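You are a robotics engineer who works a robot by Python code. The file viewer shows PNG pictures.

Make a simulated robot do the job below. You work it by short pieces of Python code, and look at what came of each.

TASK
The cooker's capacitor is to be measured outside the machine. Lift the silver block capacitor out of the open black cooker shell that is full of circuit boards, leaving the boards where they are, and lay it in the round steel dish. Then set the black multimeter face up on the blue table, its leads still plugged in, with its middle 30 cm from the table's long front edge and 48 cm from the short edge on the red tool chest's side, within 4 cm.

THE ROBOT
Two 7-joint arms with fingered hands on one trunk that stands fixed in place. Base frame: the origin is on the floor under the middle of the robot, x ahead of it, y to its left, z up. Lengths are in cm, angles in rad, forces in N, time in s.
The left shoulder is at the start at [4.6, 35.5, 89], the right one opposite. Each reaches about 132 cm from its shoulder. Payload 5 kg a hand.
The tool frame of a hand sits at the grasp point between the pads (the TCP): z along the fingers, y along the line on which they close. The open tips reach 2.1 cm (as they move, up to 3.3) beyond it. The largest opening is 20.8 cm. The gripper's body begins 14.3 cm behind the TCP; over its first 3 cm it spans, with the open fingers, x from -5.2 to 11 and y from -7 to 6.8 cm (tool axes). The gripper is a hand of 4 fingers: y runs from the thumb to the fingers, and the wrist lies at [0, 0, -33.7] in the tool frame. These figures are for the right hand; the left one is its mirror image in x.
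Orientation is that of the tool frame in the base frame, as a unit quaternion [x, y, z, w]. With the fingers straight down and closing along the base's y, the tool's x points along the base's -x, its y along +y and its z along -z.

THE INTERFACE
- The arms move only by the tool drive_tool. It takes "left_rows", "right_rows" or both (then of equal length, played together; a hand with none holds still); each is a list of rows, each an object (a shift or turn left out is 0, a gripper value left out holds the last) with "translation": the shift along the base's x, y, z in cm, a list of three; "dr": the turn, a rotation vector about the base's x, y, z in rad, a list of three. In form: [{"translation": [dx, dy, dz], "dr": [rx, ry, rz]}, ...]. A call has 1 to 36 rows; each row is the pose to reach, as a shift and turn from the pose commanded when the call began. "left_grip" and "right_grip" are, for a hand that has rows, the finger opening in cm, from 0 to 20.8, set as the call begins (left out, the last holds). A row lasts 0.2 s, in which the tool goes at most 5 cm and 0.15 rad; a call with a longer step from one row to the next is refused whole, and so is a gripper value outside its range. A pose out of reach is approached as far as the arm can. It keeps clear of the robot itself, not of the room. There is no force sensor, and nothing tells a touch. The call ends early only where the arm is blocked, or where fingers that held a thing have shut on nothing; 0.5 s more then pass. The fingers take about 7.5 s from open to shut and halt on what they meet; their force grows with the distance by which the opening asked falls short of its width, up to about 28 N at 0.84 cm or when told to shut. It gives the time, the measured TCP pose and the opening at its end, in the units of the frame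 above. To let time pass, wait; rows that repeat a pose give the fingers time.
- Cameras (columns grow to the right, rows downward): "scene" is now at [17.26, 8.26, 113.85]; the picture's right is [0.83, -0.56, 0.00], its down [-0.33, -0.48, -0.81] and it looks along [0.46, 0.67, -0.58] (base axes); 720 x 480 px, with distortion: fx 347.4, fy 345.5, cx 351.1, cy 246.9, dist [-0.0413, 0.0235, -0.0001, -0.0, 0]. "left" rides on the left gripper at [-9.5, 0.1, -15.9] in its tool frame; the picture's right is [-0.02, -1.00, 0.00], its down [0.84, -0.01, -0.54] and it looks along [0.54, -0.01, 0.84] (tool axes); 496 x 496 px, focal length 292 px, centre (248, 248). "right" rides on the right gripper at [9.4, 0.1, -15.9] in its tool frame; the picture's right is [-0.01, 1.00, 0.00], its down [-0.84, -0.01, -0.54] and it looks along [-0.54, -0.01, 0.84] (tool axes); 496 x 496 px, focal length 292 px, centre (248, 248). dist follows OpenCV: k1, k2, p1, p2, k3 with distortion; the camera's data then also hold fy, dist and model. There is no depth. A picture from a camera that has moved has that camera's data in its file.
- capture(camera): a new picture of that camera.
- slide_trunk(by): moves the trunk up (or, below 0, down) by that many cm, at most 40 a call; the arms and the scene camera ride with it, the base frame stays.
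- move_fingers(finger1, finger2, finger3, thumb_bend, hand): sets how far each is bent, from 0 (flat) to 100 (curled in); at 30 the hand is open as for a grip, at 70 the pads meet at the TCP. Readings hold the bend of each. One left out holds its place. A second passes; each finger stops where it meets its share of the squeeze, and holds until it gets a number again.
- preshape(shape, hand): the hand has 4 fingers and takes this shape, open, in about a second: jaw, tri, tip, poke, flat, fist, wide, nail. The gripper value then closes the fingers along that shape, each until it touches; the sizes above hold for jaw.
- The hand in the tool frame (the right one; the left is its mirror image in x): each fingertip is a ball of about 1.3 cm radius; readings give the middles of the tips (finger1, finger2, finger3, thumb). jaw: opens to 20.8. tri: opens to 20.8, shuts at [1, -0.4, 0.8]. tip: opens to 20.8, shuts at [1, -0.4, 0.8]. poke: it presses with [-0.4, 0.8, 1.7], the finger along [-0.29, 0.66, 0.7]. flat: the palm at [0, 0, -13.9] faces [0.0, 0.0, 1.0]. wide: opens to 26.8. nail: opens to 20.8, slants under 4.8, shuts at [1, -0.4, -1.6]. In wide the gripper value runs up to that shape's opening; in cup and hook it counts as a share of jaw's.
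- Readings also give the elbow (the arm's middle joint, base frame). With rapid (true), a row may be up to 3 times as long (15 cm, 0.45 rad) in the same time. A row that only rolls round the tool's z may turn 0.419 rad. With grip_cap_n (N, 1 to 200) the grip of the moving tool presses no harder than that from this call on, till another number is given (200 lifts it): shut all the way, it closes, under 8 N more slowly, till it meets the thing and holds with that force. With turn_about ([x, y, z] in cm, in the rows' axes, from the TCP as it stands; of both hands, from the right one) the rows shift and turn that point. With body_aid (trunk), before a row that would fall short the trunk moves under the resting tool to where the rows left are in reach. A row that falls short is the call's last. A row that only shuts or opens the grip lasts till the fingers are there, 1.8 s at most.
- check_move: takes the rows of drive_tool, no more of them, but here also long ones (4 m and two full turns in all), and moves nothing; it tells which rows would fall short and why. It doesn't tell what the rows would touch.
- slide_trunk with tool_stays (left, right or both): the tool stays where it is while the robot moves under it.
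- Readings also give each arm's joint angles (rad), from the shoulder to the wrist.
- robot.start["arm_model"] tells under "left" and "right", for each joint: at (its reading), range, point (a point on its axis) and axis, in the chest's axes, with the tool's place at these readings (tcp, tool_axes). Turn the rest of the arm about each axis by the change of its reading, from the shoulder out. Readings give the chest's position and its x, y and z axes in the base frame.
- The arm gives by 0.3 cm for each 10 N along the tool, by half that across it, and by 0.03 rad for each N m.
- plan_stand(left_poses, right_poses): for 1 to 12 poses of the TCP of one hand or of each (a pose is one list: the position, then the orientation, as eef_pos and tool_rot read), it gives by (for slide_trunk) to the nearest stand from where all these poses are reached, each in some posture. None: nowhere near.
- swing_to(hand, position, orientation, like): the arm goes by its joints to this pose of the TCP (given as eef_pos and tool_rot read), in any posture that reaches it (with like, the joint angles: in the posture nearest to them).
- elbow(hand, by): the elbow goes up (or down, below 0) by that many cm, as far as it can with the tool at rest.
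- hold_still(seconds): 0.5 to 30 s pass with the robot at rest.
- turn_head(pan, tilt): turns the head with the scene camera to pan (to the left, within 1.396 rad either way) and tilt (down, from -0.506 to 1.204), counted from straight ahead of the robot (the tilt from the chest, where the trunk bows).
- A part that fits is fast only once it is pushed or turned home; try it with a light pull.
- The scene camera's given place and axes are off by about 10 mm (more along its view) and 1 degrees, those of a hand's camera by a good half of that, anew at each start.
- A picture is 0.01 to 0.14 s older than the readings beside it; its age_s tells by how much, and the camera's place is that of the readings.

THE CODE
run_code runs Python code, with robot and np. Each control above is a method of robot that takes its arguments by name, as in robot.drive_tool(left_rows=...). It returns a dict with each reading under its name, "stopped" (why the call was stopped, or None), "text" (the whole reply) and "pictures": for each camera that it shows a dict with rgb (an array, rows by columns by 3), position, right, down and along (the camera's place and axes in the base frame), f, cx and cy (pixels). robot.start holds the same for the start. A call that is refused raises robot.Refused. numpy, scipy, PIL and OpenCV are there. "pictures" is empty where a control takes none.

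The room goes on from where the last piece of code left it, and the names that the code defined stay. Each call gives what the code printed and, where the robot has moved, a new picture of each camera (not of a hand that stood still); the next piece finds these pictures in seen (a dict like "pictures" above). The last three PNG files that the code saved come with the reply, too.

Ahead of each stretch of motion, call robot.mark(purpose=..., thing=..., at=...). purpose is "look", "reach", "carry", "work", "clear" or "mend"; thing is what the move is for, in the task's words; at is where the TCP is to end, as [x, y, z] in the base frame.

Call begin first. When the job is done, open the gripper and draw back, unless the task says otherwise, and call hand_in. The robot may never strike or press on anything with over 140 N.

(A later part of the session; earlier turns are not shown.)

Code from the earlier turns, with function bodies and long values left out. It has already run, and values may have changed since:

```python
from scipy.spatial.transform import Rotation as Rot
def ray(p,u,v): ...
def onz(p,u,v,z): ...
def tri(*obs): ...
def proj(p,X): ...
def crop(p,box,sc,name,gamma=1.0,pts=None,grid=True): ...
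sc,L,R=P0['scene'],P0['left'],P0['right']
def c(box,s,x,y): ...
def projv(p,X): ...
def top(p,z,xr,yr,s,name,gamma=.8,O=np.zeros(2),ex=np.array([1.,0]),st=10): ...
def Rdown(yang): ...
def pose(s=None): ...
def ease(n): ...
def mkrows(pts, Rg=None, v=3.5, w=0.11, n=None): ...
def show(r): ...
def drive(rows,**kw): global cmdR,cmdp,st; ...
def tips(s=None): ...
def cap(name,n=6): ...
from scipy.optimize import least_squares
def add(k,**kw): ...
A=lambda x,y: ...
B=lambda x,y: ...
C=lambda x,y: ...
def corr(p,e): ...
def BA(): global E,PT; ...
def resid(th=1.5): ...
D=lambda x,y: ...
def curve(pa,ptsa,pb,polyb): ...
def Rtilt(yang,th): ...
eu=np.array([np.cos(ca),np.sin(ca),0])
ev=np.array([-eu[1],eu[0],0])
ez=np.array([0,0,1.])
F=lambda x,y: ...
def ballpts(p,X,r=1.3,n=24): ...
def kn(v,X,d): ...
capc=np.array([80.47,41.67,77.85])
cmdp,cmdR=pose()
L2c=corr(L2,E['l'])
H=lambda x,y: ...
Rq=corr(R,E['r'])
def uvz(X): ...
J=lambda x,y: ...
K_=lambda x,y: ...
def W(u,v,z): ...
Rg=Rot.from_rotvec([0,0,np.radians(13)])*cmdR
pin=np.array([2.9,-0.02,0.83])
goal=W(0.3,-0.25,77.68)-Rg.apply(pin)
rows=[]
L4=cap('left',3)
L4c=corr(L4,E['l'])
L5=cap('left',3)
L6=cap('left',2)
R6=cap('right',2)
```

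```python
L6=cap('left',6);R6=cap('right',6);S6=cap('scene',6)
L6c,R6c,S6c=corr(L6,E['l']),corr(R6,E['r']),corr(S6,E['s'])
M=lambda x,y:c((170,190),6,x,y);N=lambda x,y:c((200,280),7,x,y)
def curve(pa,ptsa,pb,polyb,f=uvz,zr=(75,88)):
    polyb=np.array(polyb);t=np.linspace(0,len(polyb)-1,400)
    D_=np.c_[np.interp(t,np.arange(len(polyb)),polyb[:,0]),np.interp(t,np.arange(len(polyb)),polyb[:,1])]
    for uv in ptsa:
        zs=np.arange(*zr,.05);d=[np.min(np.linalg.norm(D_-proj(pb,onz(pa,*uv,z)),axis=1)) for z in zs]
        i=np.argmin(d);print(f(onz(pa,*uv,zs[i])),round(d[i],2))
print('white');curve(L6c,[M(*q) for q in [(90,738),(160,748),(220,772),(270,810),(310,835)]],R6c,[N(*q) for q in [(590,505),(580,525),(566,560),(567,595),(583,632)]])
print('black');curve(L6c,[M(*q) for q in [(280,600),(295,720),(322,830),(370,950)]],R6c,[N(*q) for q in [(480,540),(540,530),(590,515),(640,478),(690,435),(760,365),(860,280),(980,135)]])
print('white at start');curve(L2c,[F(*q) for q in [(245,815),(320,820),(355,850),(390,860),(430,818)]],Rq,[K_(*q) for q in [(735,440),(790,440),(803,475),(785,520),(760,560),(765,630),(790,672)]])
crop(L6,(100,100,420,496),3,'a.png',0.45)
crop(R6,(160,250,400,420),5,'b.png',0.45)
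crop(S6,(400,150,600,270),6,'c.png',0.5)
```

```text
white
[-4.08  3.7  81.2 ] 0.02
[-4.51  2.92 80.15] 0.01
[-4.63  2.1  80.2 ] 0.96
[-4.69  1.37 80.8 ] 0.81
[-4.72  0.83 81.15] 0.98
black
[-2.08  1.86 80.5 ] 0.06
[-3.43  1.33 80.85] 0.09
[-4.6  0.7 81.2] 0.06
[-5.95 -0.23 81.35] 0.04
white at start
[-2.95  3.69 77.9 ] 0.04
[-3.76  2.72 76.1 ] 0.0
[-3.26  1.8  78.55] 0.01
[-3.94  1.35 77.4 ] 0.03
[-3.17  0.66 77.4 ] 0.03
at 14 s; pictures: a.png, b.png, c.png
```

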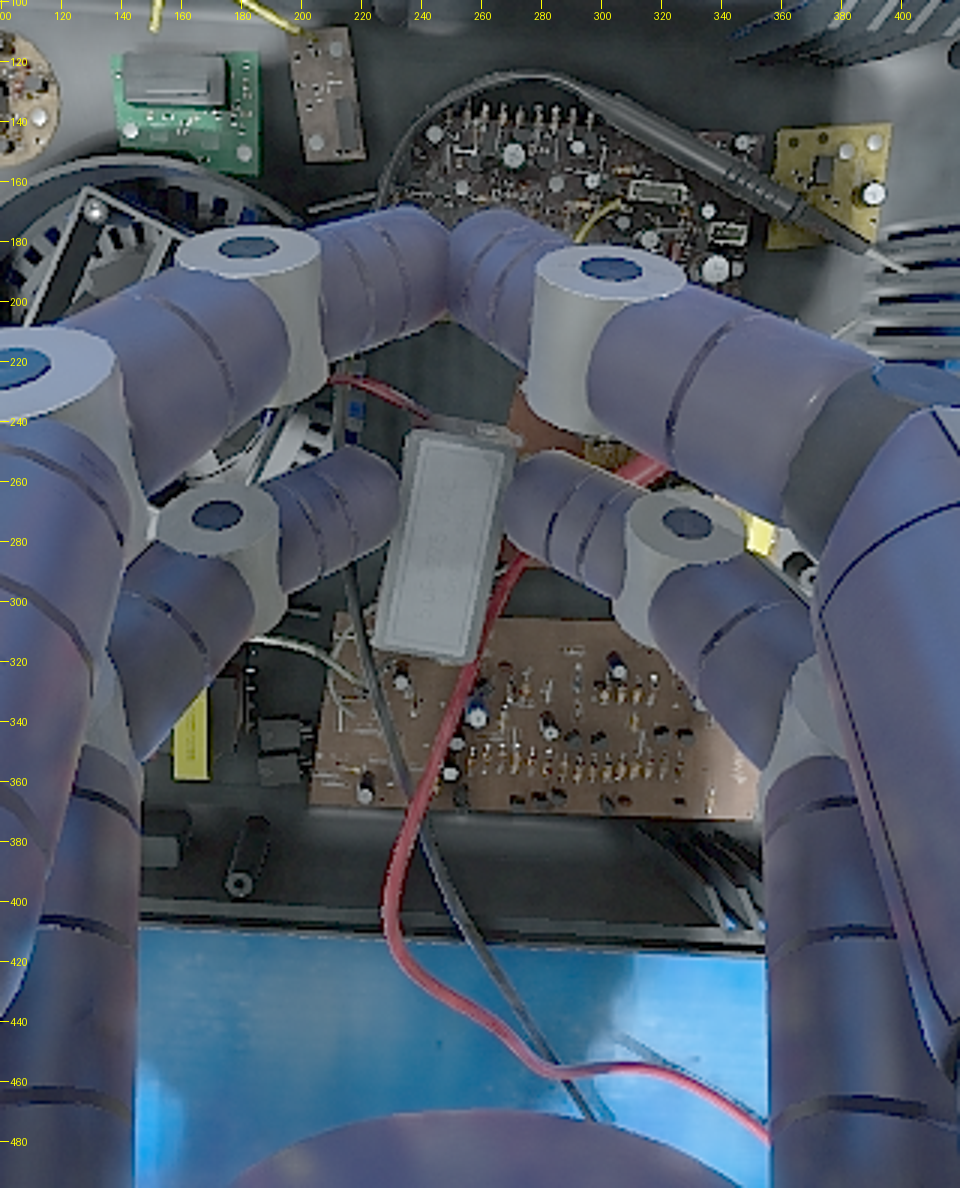

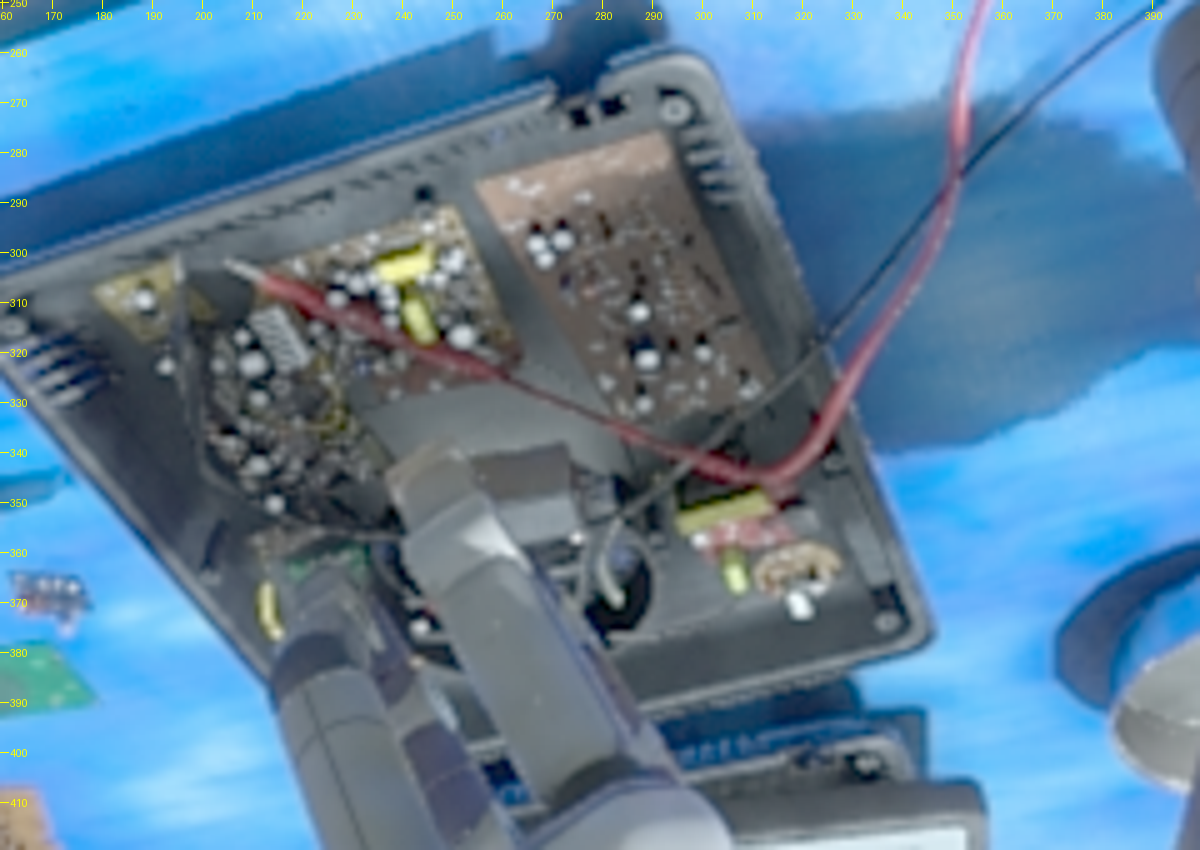

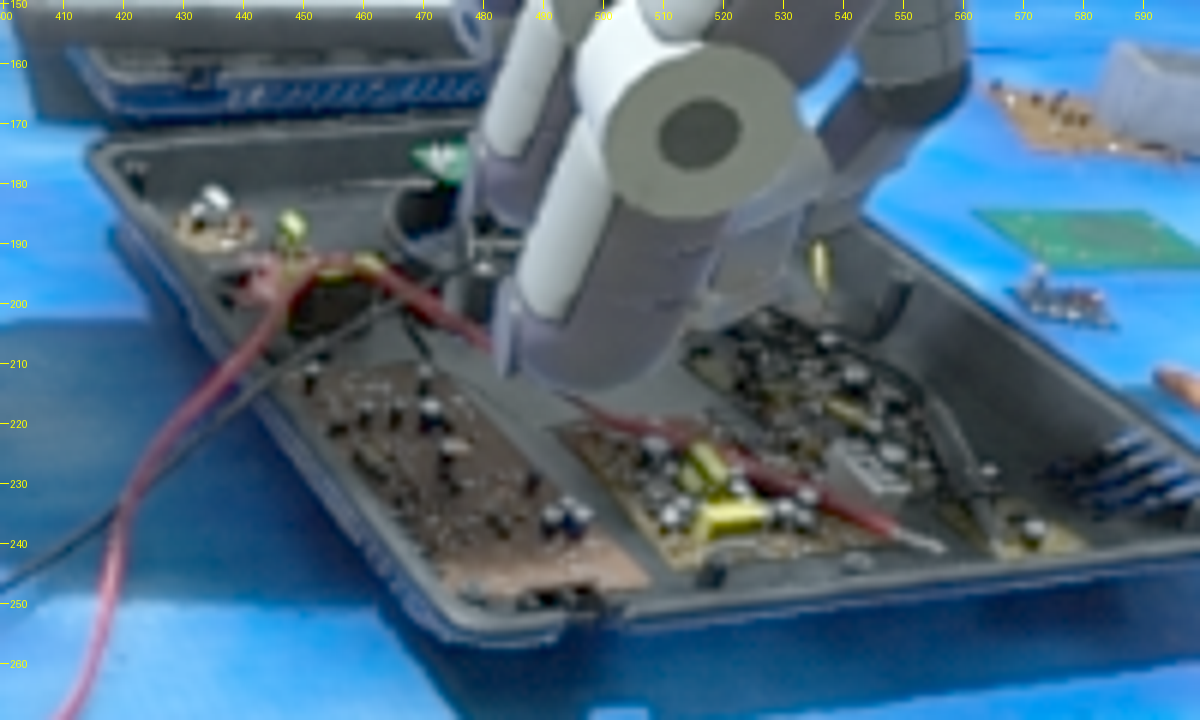

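```python
pin=np.array([2.98,-0.02,0.82])
m0=cmdp+cmdR.apply(pin);R_hold=cmdR
ax=Rot.from_rotvec([0,0,np.radians(3)]).apply(eu)
rows=[]
for a,dv,dz in [(4,0,.2),(10,-.1,.5),(17,-.3,.9),(24,-.6,1.3),(31,-1.0,1.7),(37,-1.6,2.1),(41,-2.3,2.6),(42,-3.1,3.1),(42,-3.8,3.6),(42,-4.3,4.0)]:
    dr=-ax*np.radians(a);Rm=Rot.from_rotvec(dr)*cmdR
    rows.append({'translation':[float(x) for x in m0+dv*ev+dz*ez-Rm.apply(pin)-cmdp],'dr':[float(x) for x in dr]})
print(Rot.from_rotvec(rows[-1]['dr']).apply(ev))
ck=robot.check_move(left_rows=rows);print(ck['text'])
if ck['text'].startswith('every'):
    robot.mark(purpose='mend',thing='silver block capacitor',at=list(cmdp+rows[-1]['translation']))
    drive(rows);print([uvz(X) for X in tips()])
    L7=cap('left',3);R7=cap('right',3)
    crop(L7,(100,100,420,496),3,'a.png',0.5)
    crop(R7,(160,250,400,420),5,'b.png',0.5)
```

```text
[ 0.43  0.6  -0.67]
every row is in reach
left fingertips at the last pose, as now bent (base frame): [[84.1, 37.7, 85.4], [78.7, 39.7, 83.6], [77.6, 36.3, 86.8], [83.6, 36.4, 86.7]]
t 16.3 stopped None
  left_eef_pos [80.93, 37.97, 86.35]
  left_tool_rot [0.111, 0.925, -0.359, 0.052]
  left_width 0.06
  left_bend [70.0, 66.0, 66.0, 70.0]
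  left_fingertips [[-2.88, 1.12, 0.9], [2.98, 2.36, 0.78], [2.99, -2.4, 0.85], [-2.92, -0.8, 0.89]]
  left_joint angles [-0.887, 2.265, 1.07, 1.285, -0.515, 1.386, -1.524]
  left_elbow [34.99, 72.46, 106.78]
  chest position [2.59, -0.01, 89.16]
[array([ 5.18, -1.26, 85.46]), array([-0.36, -2.72, 83.71]), array([ 0.65, -6.23, 86.76]), array([ 5.61, -2.64, 86.73])]
at 16 s; pictures: scene, left, a.png, b.png
```

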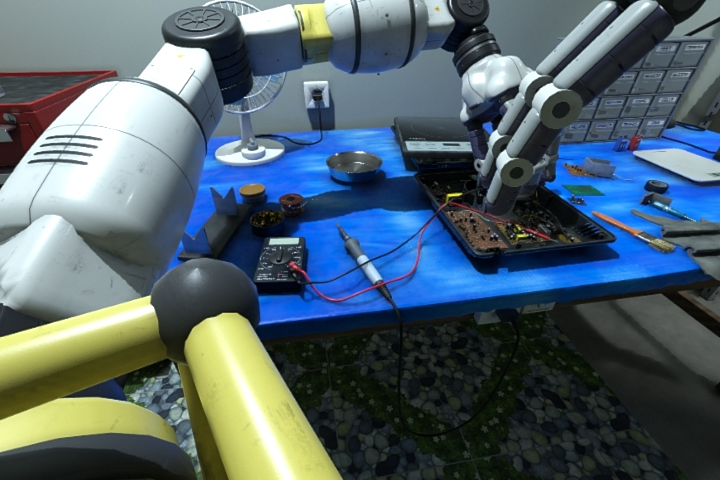

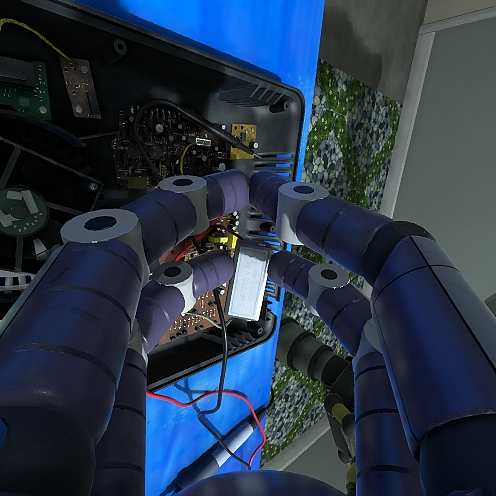

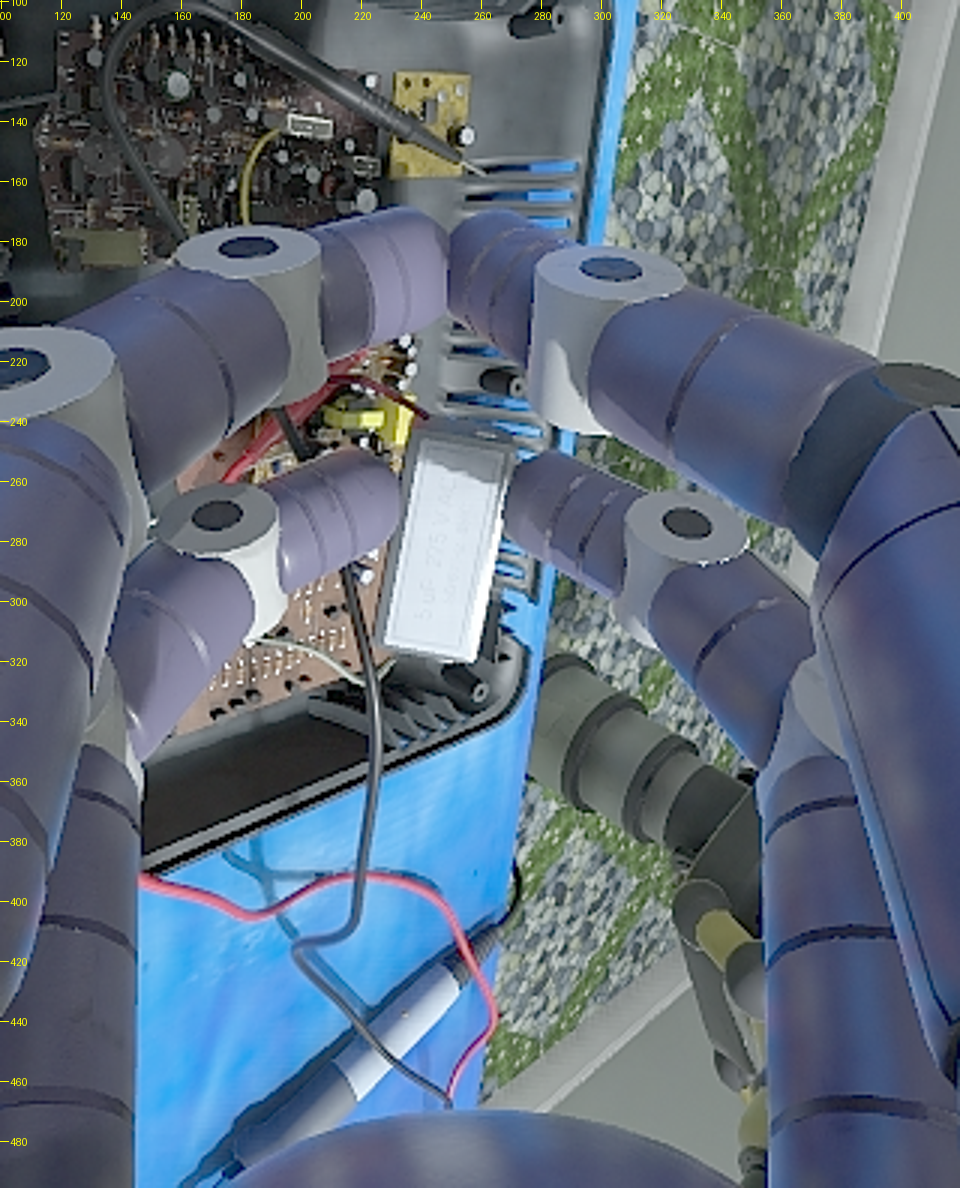

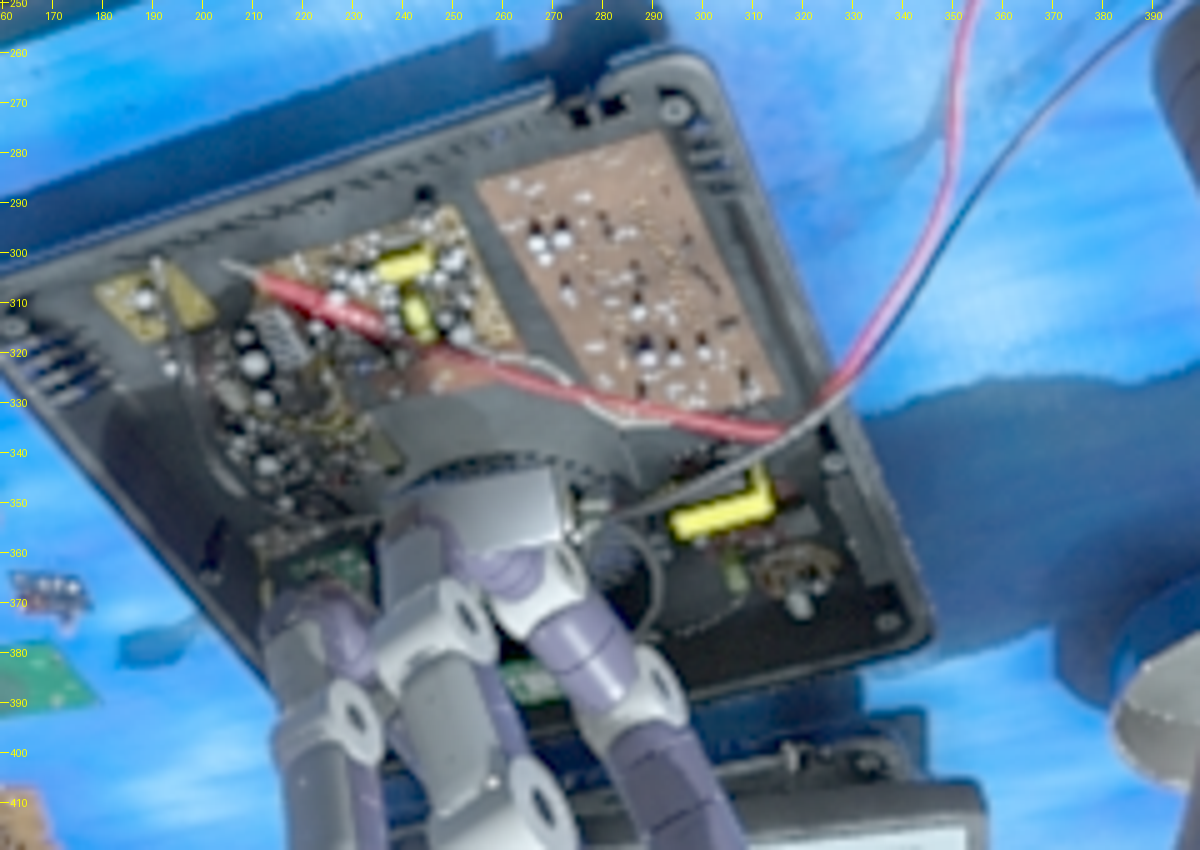

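```python
p6=np.array([82.83,40.59,83.18]);R6_=Rot.from_quat([0.185,0.964,-0.036,0.189])
hook=R6_.inv().apply(W(-4.65,0.8,81.0)-p6);wend=R6_.inv().apply(W(-4.2,5.0,81.8)-p6);print(hook,wend)
def Rpar(yang,roll,tilt): return Rdown(yang)*Rot.from_rotvec([np.radians(roll),0,0])*Rot.from_rotvec([0,-np.radians(tilt),0])
f=least_squares(lambda x:(Rpar(*x)*cmdR.inv()).as_rotvec(),[68,40,22]);a0=f.x;print(a0,f.cost)
h0=cmdp+cmdR.apply(hook);print(uvz(h0))
a1=np.array([158,66,0]);h1=W(-2.5,-2.5,87)
body=np.array([[x,s*y,z] for x in (-2.9,2.9) for s in (1,-1) for y,z in ((2.4,.8),(4.9,-1.1),(7.8,-5),(8.5,-10),(7,-15))])
rows=[]
for e in ease(16):
    Rm=Rpar(*(a0+e*(a1-a0)));p=h0+e*(h1-h0)-Rm.apply(hook)
    rows.append({'translation':[float(x) for x in p-cmdp],'dr':[float(x) for x in (Rm*cmdR.inv()).as_rotvec()]})
    w=Rm.apply(wend-hook)
    print(p,'wrist',p+Rm.apply([0,0,-33.7]),'low',round((p+Rm.apply(body))[:,2].min()-1.8,1),'slope',round(np.degrees(np.arcsin(w[2]/np.linalg.norm(w)))))
print(max((Rot.from_rotvec(b['dr'])*Rot.from_rotvec(a['dr']).inv()).magnitude() for a,b in zip(rows,rows[1:])))
print(robot.check_move(left_rows=rows)['text'])
```

```text
[ 7.25  1.95 -0.6 ] [ 5.67  5.94 -0.82]
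[71.48 40.97 12.89] 4.615188216299496e-22
[-4.58 -4.11 84.24]
[81.21 38.21 86.37] wrist [ 80.03  61.33 110.87] low 81.6 slope -32
[81.51 38.7  86.46] wrist [ 79.15  62.14 110.56] low 81.7 slope -33
[81.83 39.28 86.57] wrist [ 77.98  63.03 110.17] low 81.7 slope -34
[82.13 39.95 86.7 ] wrist [ 76.52  63.92 109.71] low 81.8 slope -36
[82.38 40.7  86.84] wrist [ 74.75  64.74 109.18] low 81.8 slope -38
[82.57 41.49 86.99] wrist [ 72.71  65.41 108.58] low 81.9 slope -40
[82.68 42.3  87.15] wrist [ 70.44  65.84 107.93] low 82.0 slope -42
[82.7  43.11 87.32] wrist [ 68.    65.97 107.25] low 82.0 slope -44
[82.63 43.89 87.49] wrist [ 65.48  65.79 106.53] low 81.9 slope -46
[82.48 44.62 87.67] wrist [ 62.97  65.27 105.8 ] low 81.9 slope -48
[82.27 45.28 87.85] wrist [ 60.56  64.46 105.08] low 81.8 slope -49
[82.01 45.86 88.02] wrist [ 58.35  63.42 104.38] low 81.8 slope -51
[81.72 46.34 88.17] wrist [ 56.39  62.22 103.73] low 81.7 slope -53
[81.44 46.74 88.32] wrist [ 54.73  60.97 103.14] low 81.7 slope -54
[81.17 47.04 88.44] wrist [ 53.4   59.8  102.64] low 81.7 slope -55
[80.95 47.26 88.54] wrist [ 52.41  58.79 102.25] low 81.6 slope -56
0.10965539258429062
every row is in reach
left fingertips at the last pose, as now bent (base frame): [[82.4, 50.0, 87.2], [79.7, 44.8, 86.0], [81.5, 44.1, 90.4], [83.1, 49.7, 88.9]]
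at 16 s; pictures: scene
```

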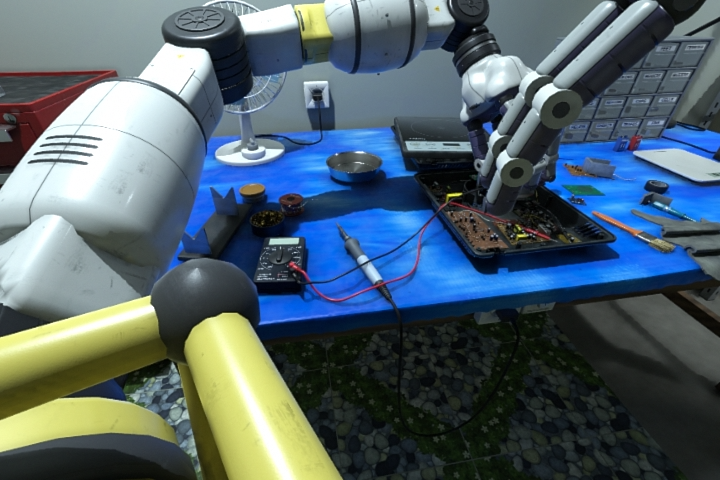

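```python
robot.mark(purpose='mend',thing='silver block capacitor',at=list(cmdp+rows[-1]['translation']))
drive(rows);print([uvz(X) for X in tips()])
L8=cap('left',3);R8=cap('right',3)
crop(L8,(60,100,380,496),3,'a.png',0.5)
crop(R8,(160,250,400,450),5,'b.png',0.5)
```

```text
t 20.1 stopped None
  left_eef_pos [81.15, 47.42, 88.59]
  left_tool_rot [-0.471, 0.693, -0.45, 0.31]
  left_width 0.43
  left_bend [70.0, 65.0, 65.0, 70.0]
  left_fingertips [[-2.94, 1.15, 0.89], [2.89, 2.48, 0.89], [2.85, -2.48, 0.86], [-2.87, -1.0, 0.76]]
  left_joint angles [-0.22, 1.84, 0.464, 2.115, -1.861, 0.471, 0.63]
  left_elbow [12.59, 84.36, 102.45]
  chest position [2.61, 0.01, 89.1]
[array([-3.05,  8.06, 87.2 ]), array([-2.23,  2.27, 85.95]), array([-0.32,  2.74, 90.5 ]), array([-2.31,  8.16, 89.22])]
at 20 s; pictures: scene, left, a.png, b.png
```

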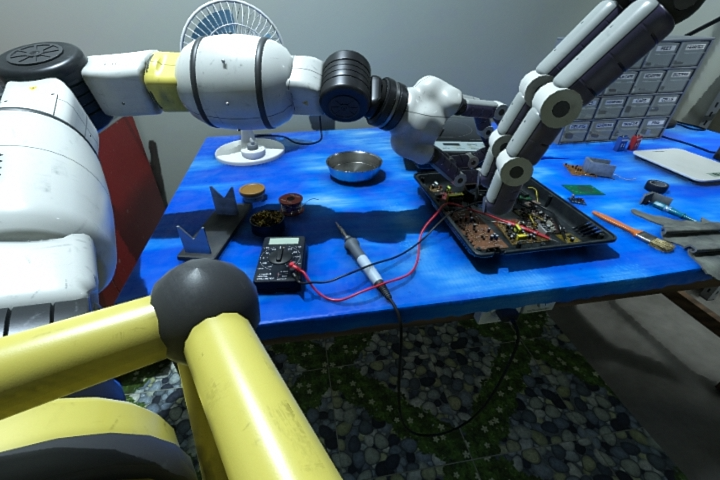

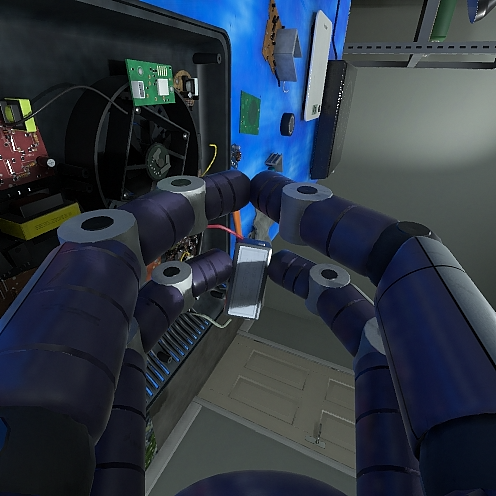

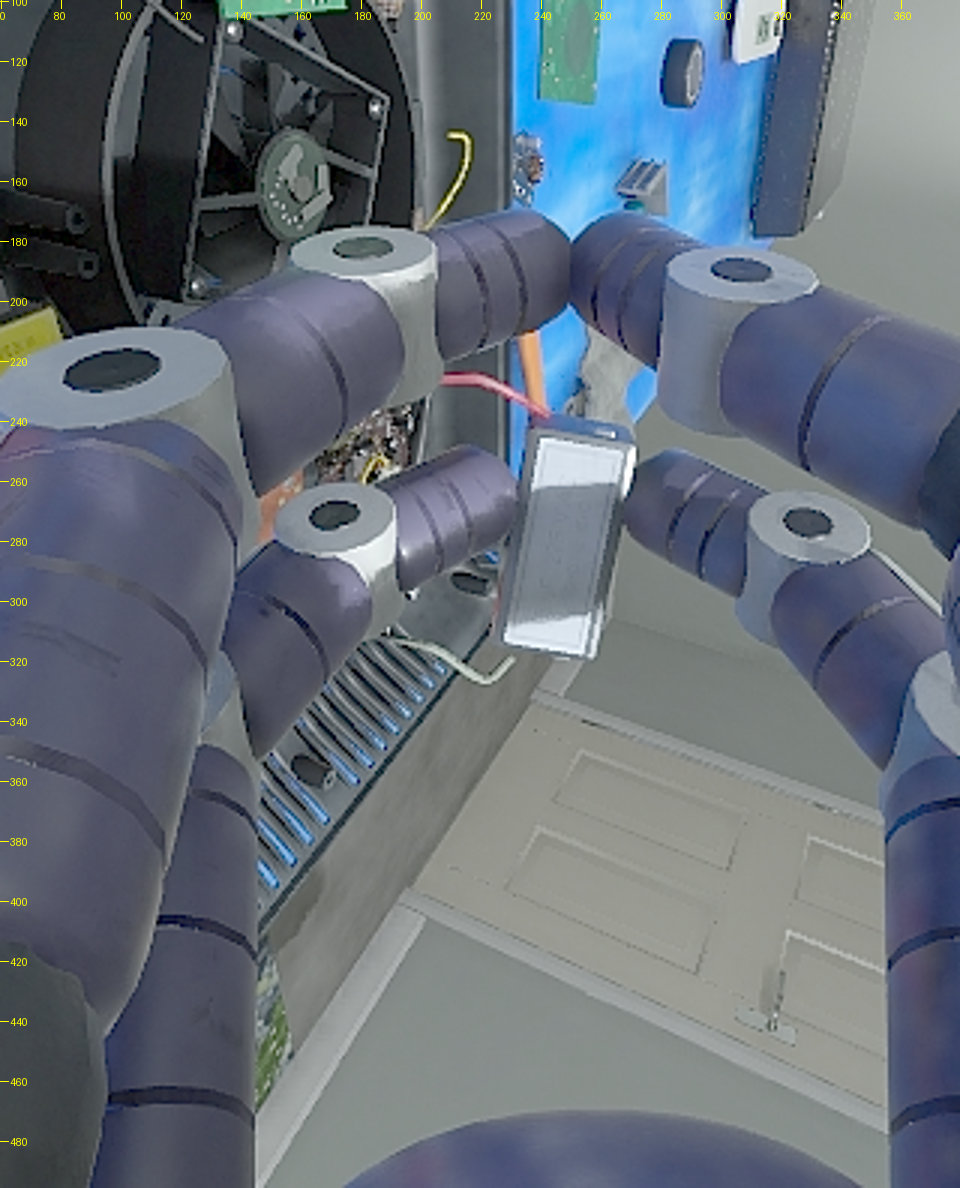

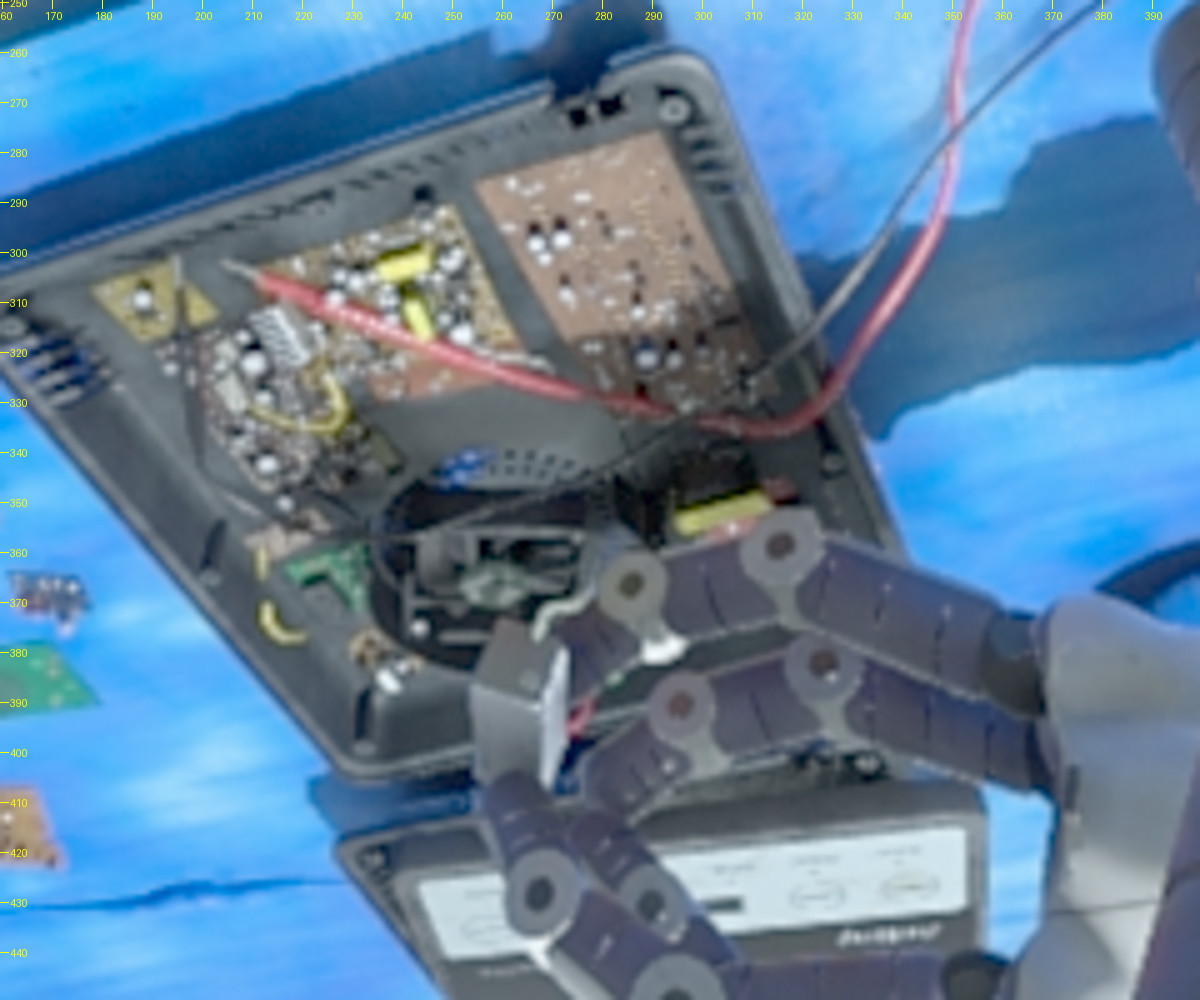

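```python
S8=cap('scene',4);S8c=corr(S8,E['s']);Rq=corr(R,E['r'])
crop(S8,(315,140,395,195),14,'a.png',0.8)
crop(R,(360,345,430,420),12,'b.png',0.7)
crop(L8,(170,190,330,350),6,'c.png',0.5)
```

```text
at 20 s; pictures: a.png, b.png, c.png
```

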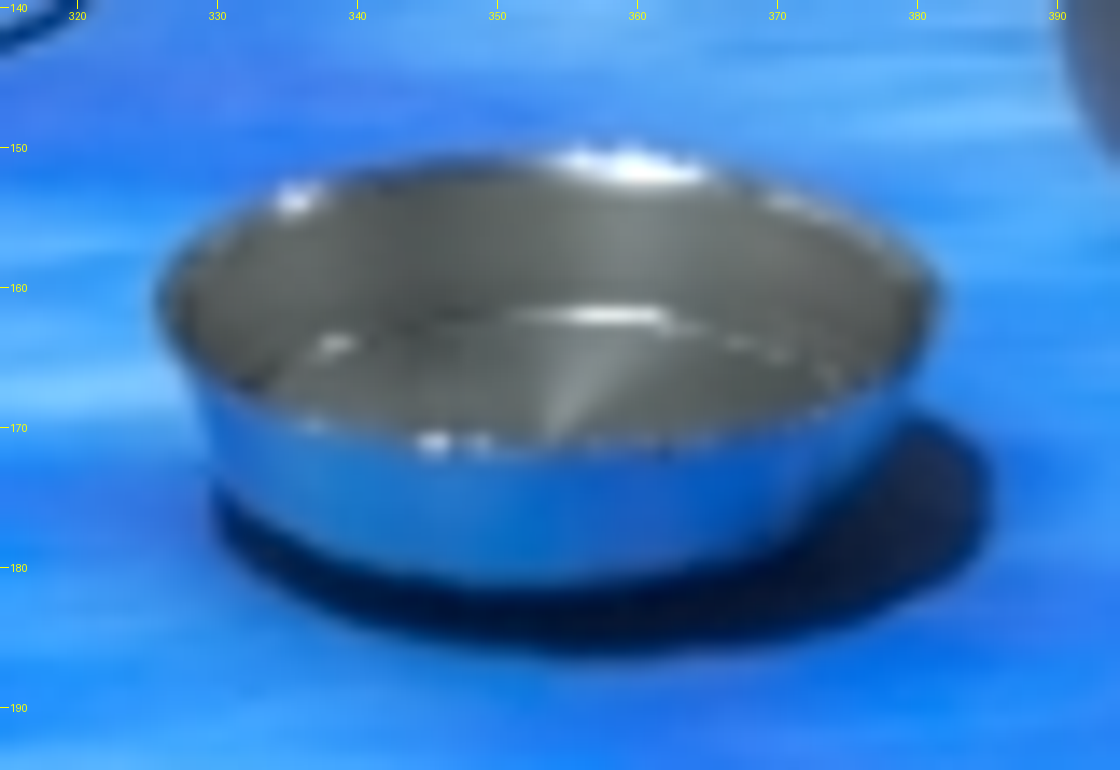

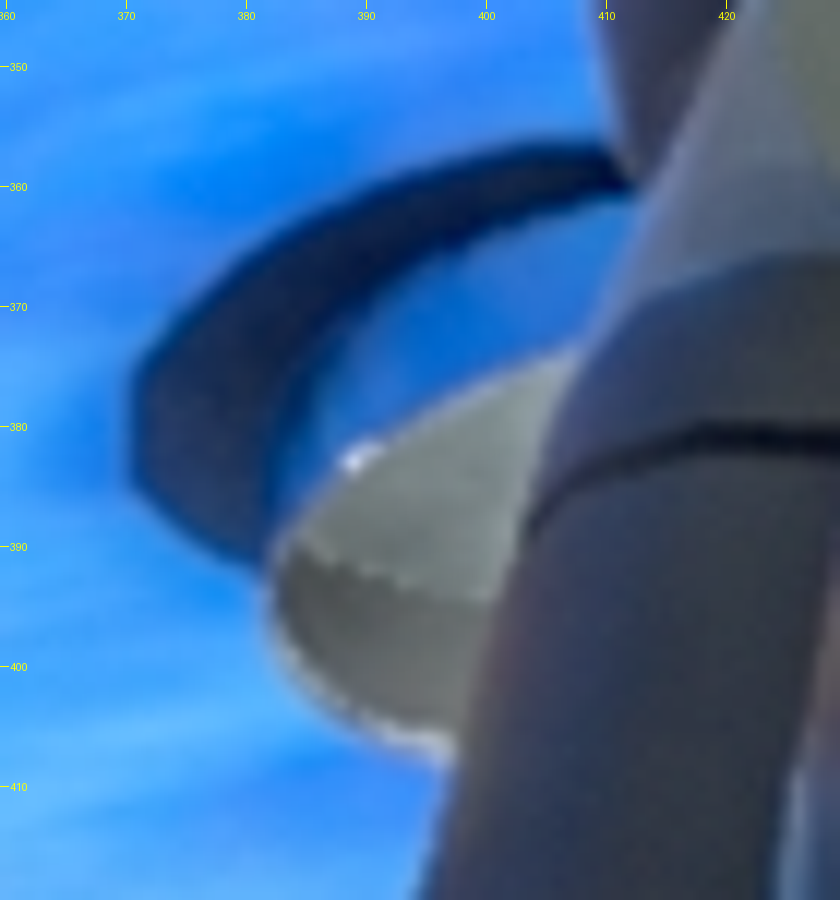

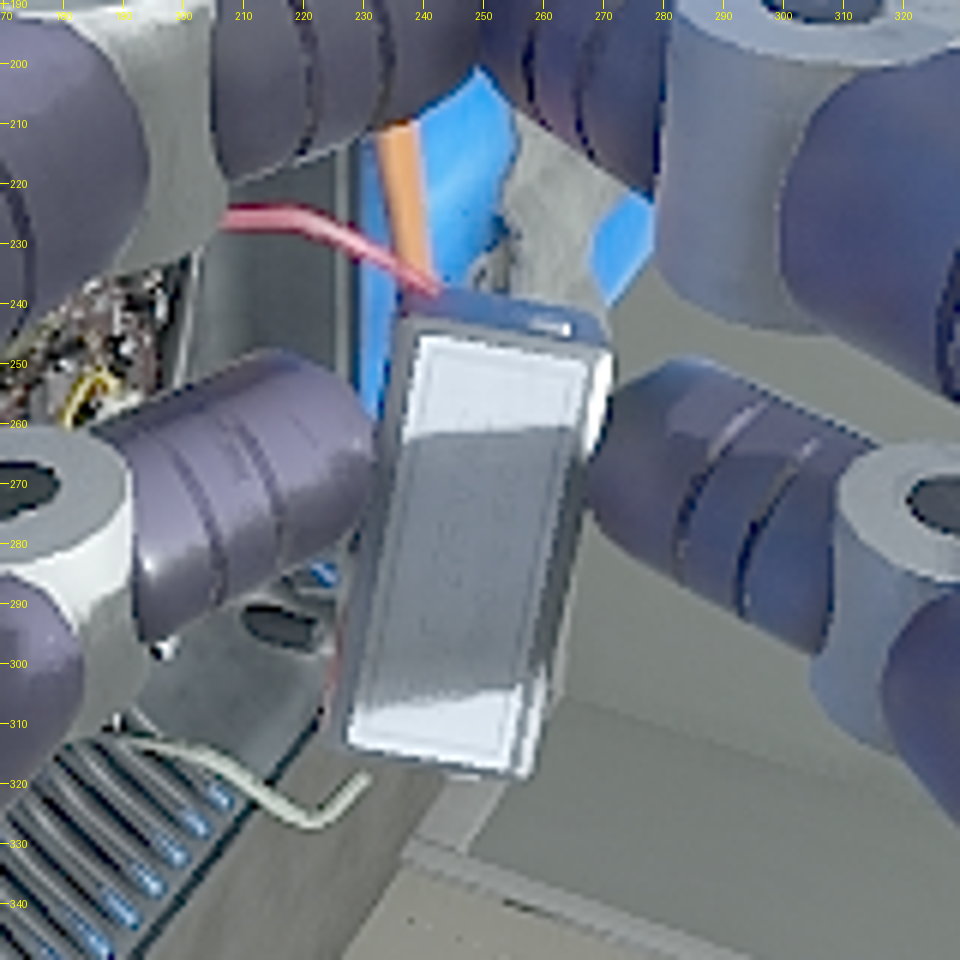

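```python
a_=lambda x,y:(S8c,*c((315,140),14,x,y));b_=lambda x,y:(Rq,*c((360,345),12,x,y))
rim=[a_(*q) for q in [(158,300),(210,240),(295,198),(420,168),(550,157),(660,166),(790,202),(880,240),(938,295),(900,372),(820,415),(700,441),(560,450),(435,442),(310,420),(210,375)]]+[b_(*q) for q in [(570,348),(450,398),(355,458),(290,535),(270,600),(295,680),(370,738),(440,755)]]
base=[a_(*q) for q in [(270,532),(360,570),(450,587),(550,591),(650,582),(750,558)]]+[b_(*q) for q in [(620,198),(520,222),(430,262),(350,322)]]
def circ(obs,z=None):
    def res(x): 
        zz=x[3] if z is None else z
        return [np.linalg.norm(onz(*o,zz)[:2]-x[:2])-x[2] for o in obs]
    f=least_squares(res,[68,81,7,78] if z is None else [68,81,7]);return f.x,np.std(f.fun)
print(circ(rim),circ(base));print(circ(base,75.0))
for z in (78,78.5,79): print(z,circ(rim,z))
print(onz(*a_(552,440),75.2),onz(*a_(560,314),75.3))
```

```text
(array([67.67, 78.34,  7.23, 79.  ]), np.float64(0.12606865104978715)) (array([-123943.8 , -192905.56,  229388.16,      76.19]), np.float64(0.9561421712396944))
(array([68.01, 79.36,  5.61]), np.float64(0.17151476479828373))
78 (array([68.85, 80.36,  7.35]), np.float64(0.3121292472239431))
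78.5 (array([68.26, 79.35,  7.29]), np.float64(0.19025555799808314))
79 (array([67.67, 78.33,  7.23]), np.float64(0.12606884722609327))
[68.95 80.07 75.2 ] [72.66 85.1  75.3 ]
at 20 s; pictures: none, as the robot has not moved
```

```python
dish=np.array([68.2,79.2,75.2])
ya=147;ea=np.array([np.cos(np.radians(ya-90)),np.sin(np.radians(ya-90)),0]);eb=np.cross(ez,ea)
def blend(a0,a1,pts,loc,n,lead=1.0):
    m0=cmdp+cmdR.apply(loc);P=np.array([m0]+[np.array(p,float) for p in pts])
    for _ in range(4):
        if len(P)>2:
            Q=[P[0]]
            for a,b in zip(P[:-1],P[1:]): Q+=[.75*a+.25*b,.25*a+.75*b]
            Q.append(P[-1]);P=np.array(Q)
    s=np.r_[0,np.cumsum(np.linalg.norm(np.diff(P,axis=0),axis=1))];rows=[]
    for e in ease(n):
        Rm=Rpar(*(np.array(a0)+min(1,e*lead)*(np.array(a1)-np.array(a0))))
        p=np.array([np.interp(e*s[-1],s,P[:,i]) for i in range(3)])-Rm.apply(loc)
        rows.append({'translation':[float(x) for x in p-cmdp],'dr':[float(x) for x in (Rm*cmdR.inv()).as_rotvec()]})
    return rows
pp=dish-0.3*ea-0.5*eb
rows=blend(a1,[ya,0,27],[[70,74,88],[pp[0],pp[1],82.5]],pin,15)
ck=robot.check_move(left_rows=rows);print(ck['text'])
if ck['text'].startswith('every'):
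    robot.mark(purpose='carry',thing='silver block capacitor',at=list(cmdp+rows[-1]['translation']-5.2*ez))
    drive(rows);print(tips())
    L9=cap('left',3);S9=cap('scene',3)
    crop(L9,(110,130,400,420),4,'a.png',0.7)
    crop(S9,(300,100,420,200),9,'b.png',0.7)
```

```text
every row is in reach
left fingertips at the last pose, as now bent (base frame): [[70.3, 83.9, 85.1], [66.4, 80.3, 82.5], [70.6, 77.6, 82.6], [72.2, 82.7, 85.2]]
t 23.6 stopped None
  left_eef_pos [69.75, 80.82, 84.48]
  left_tool_rot [-0.465, 0.854, 0.113, 0.206]
  left_width 0.74
  left_bend [70.0, 65.0, 65.0, 71.0]
  left_fingertips [[-2.9, 1.16, 0.83], [2.89, 2.48, 0.89], [2.85, -2.48, 0.86], [-2.89, -1.04, 0.85]]
  left_joint angles [-0.136, 2.171, 0.265, 1.707, -1.457, 1.347, -0.236]
  left_elbow [15.48, 76.86, 116.64]
  chest position [2.59, -0.02, 89.14]
[[70.38 83.93 85.07]
 [66.49 80.35 82.37]
 [70.67 77.68 82.41]
 [72.23 82.74 85.04]]
at 24 s; pictures: scene, left, a.png, b.png
```

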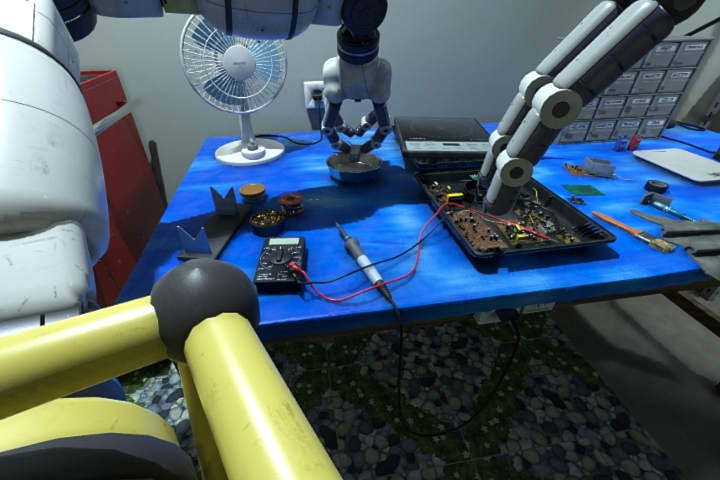

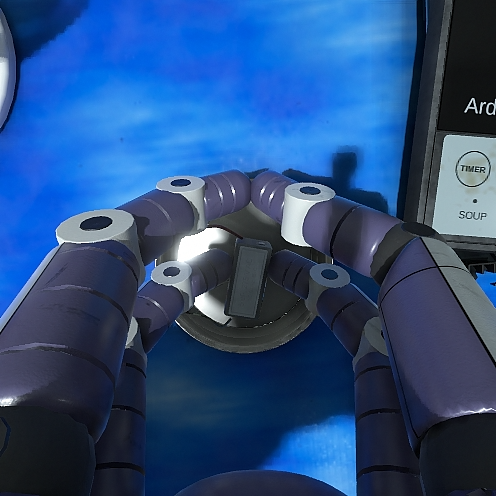

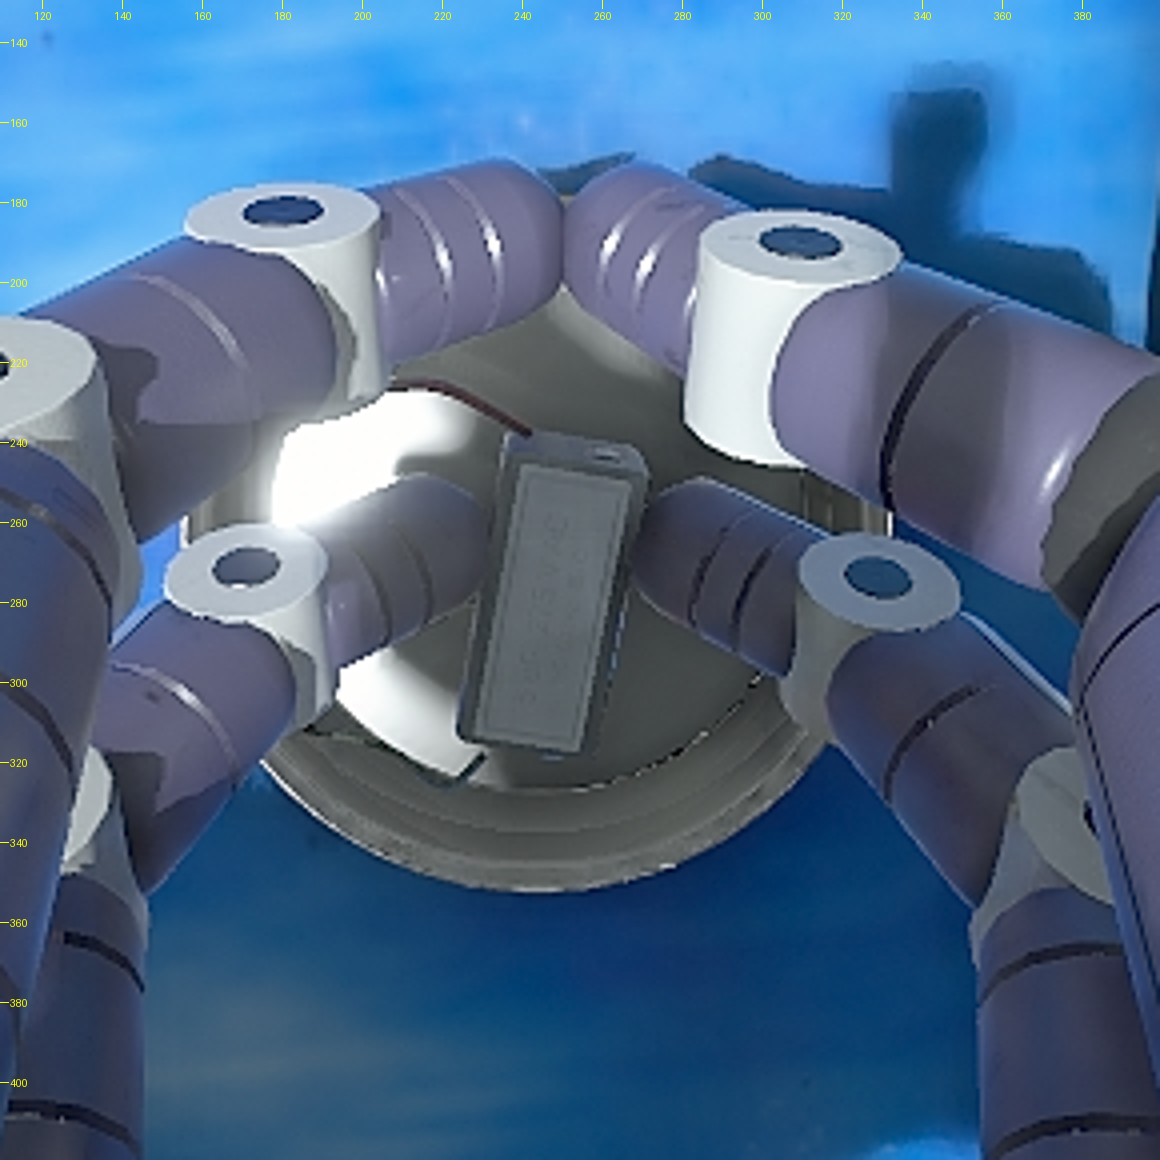

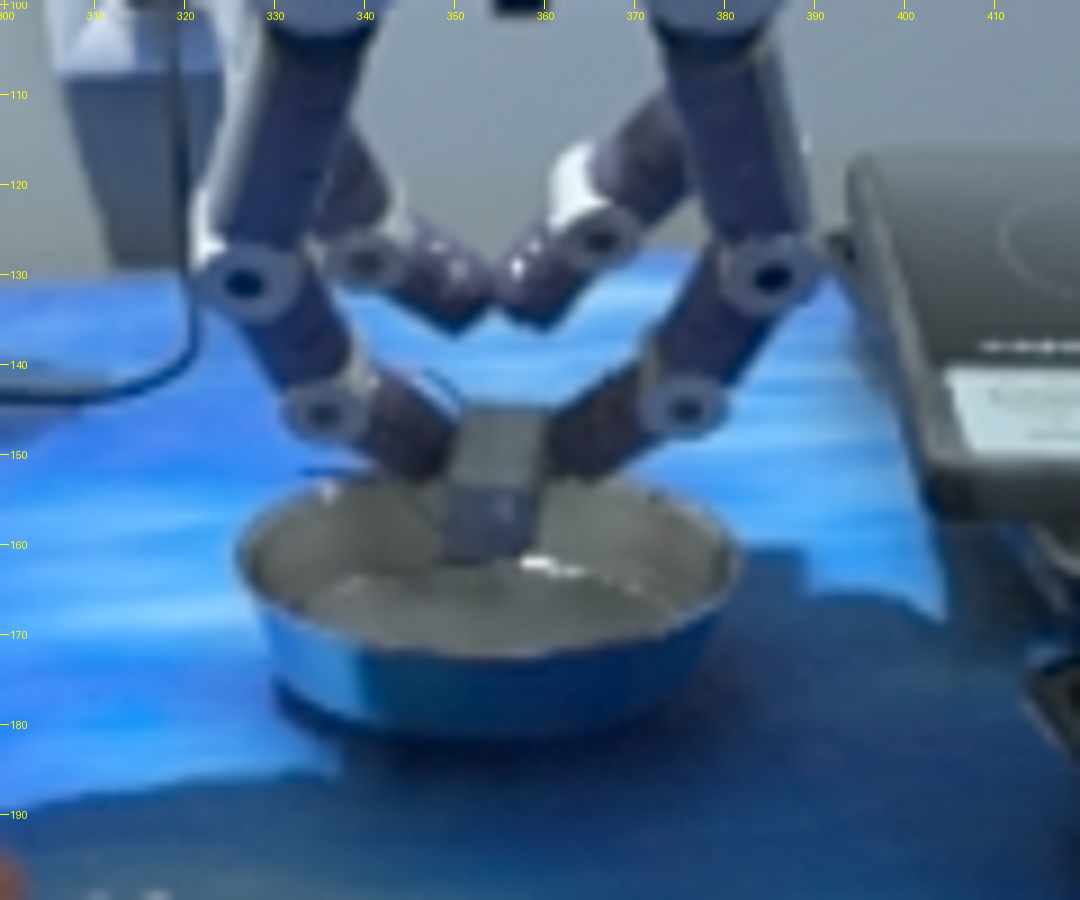

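```python
L9c,S9c=corr(L9,E['l']),corr(S9,E['s'])
l_=lambda x,y:(L9c,*c((110,130),4,x,y));s_=lambda x,y:(S9c,*c((300,100),9,x,y))
rim2=[l_(*q) for q in [(183,535),(262,762),(330,820),(420,868),(540,889),(665,866),(760,815),(830,740),(890,520),(563,197)]]
x,e=circ(rim+rim2*2);print(x,e)
fl=[l_(*q) for q in [(345,708),(420,757),(480,781),(560,790),(630,778),(700,742),(760,678),(803,500)]]
print(circ(fl,75.25))
for k,a,b in [('top near left',(458,737),(448,484)),('top near right',(594,755),(538,487)),('top far right',(648,472),(550,407))]:
    print(k,*tri(l_(*a),s_(*b)))
X=tri(l_(594,755),s_(538,487))[0];o,d=ray(*s_(533,562));print('bottom',o+d*((X-o)@ea+0.2)/(d@ea))
dc=np.array([x[0],x[1],0]);m=tips()[1:3].mean(0);print('pinch rel',(m-dc)@ea,(m-dc)@eb)
we=onz(*l_(300,728),82.6);print('wire end rel pinch',(we-m)@ea,(we-m)@eb)
```

```text
[67.94 78.7   7.29 78.82] 0.1280957996472211
(array([68.02, 78.47,  6.31]), np.float64(0.05689267055741954))
top near left [65.29 77.06 82.  ] [0.07, 0.07]
top near right [67.23 75.43 81.99] [0.07, 0.07]
top far right [70.73 79.53 82.43] [0.04, 0.04]
bottom [67.31 75.62 79.7 ]
pinch rel 0.6101709198590586 -0.3711289434839757
wire end rel pinch -3.0974577048298184 4.549309361440144
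at 24 s; pictures: none, as the robot has not moved
```

```python
goal=cmdp+0.33*eb-0.05*ea-4.6*ez
robot.mark(purpose='carry',thing='silver block capacitor',at=list(goal))
d=goal-cmdp
drive([{'translation':[float(d[0]*min(1,2*e)),float(d[1]*min(1,2*e)),float(d[2]*e)]} for e in (.15,.38,.62,.8,.92,1)]);print(goal,tips())
L10=cap('left',2);S10=cap('scene',3)
crop(L10,(110,130,400,420),4,'a.png',0.7)
crop(S10,(300,100,420,200),9,'b.png',0.7)
```

```text
t 25.6 stopped None
  left_eef_pos [69.42, 80.82, 80.31]
  left_tool_rot [-0.465, 0.853, 0.113, 0.207]
  left_width 0.75
  left_bend [70.0, 65.0, 66.0, 71.0]
  left_fingertips [[-2.9, 1.16, 0.83], [2.89, 2.49, 0.73], [2.85, -2.48, 0.86], [-2.89, -1.04, 0.85]]
  left_joint angles [-0.155, 2.131, 0.244, 1.756, -1.517, 1.312, -0.188]
  left_elbow [15.03, 78.33, 115.16]
  chest position [2.62, -0.06, 89.27]
[69.38 80.74 79.98] [[70.05 83.93 80.9 ]
 [66.12 80.29 78.34]
 [70.35 77.68 78.24]
 [71.9  82.74 80.88]]
at 26 s; pictures: scene, left, a.png, b.png
```

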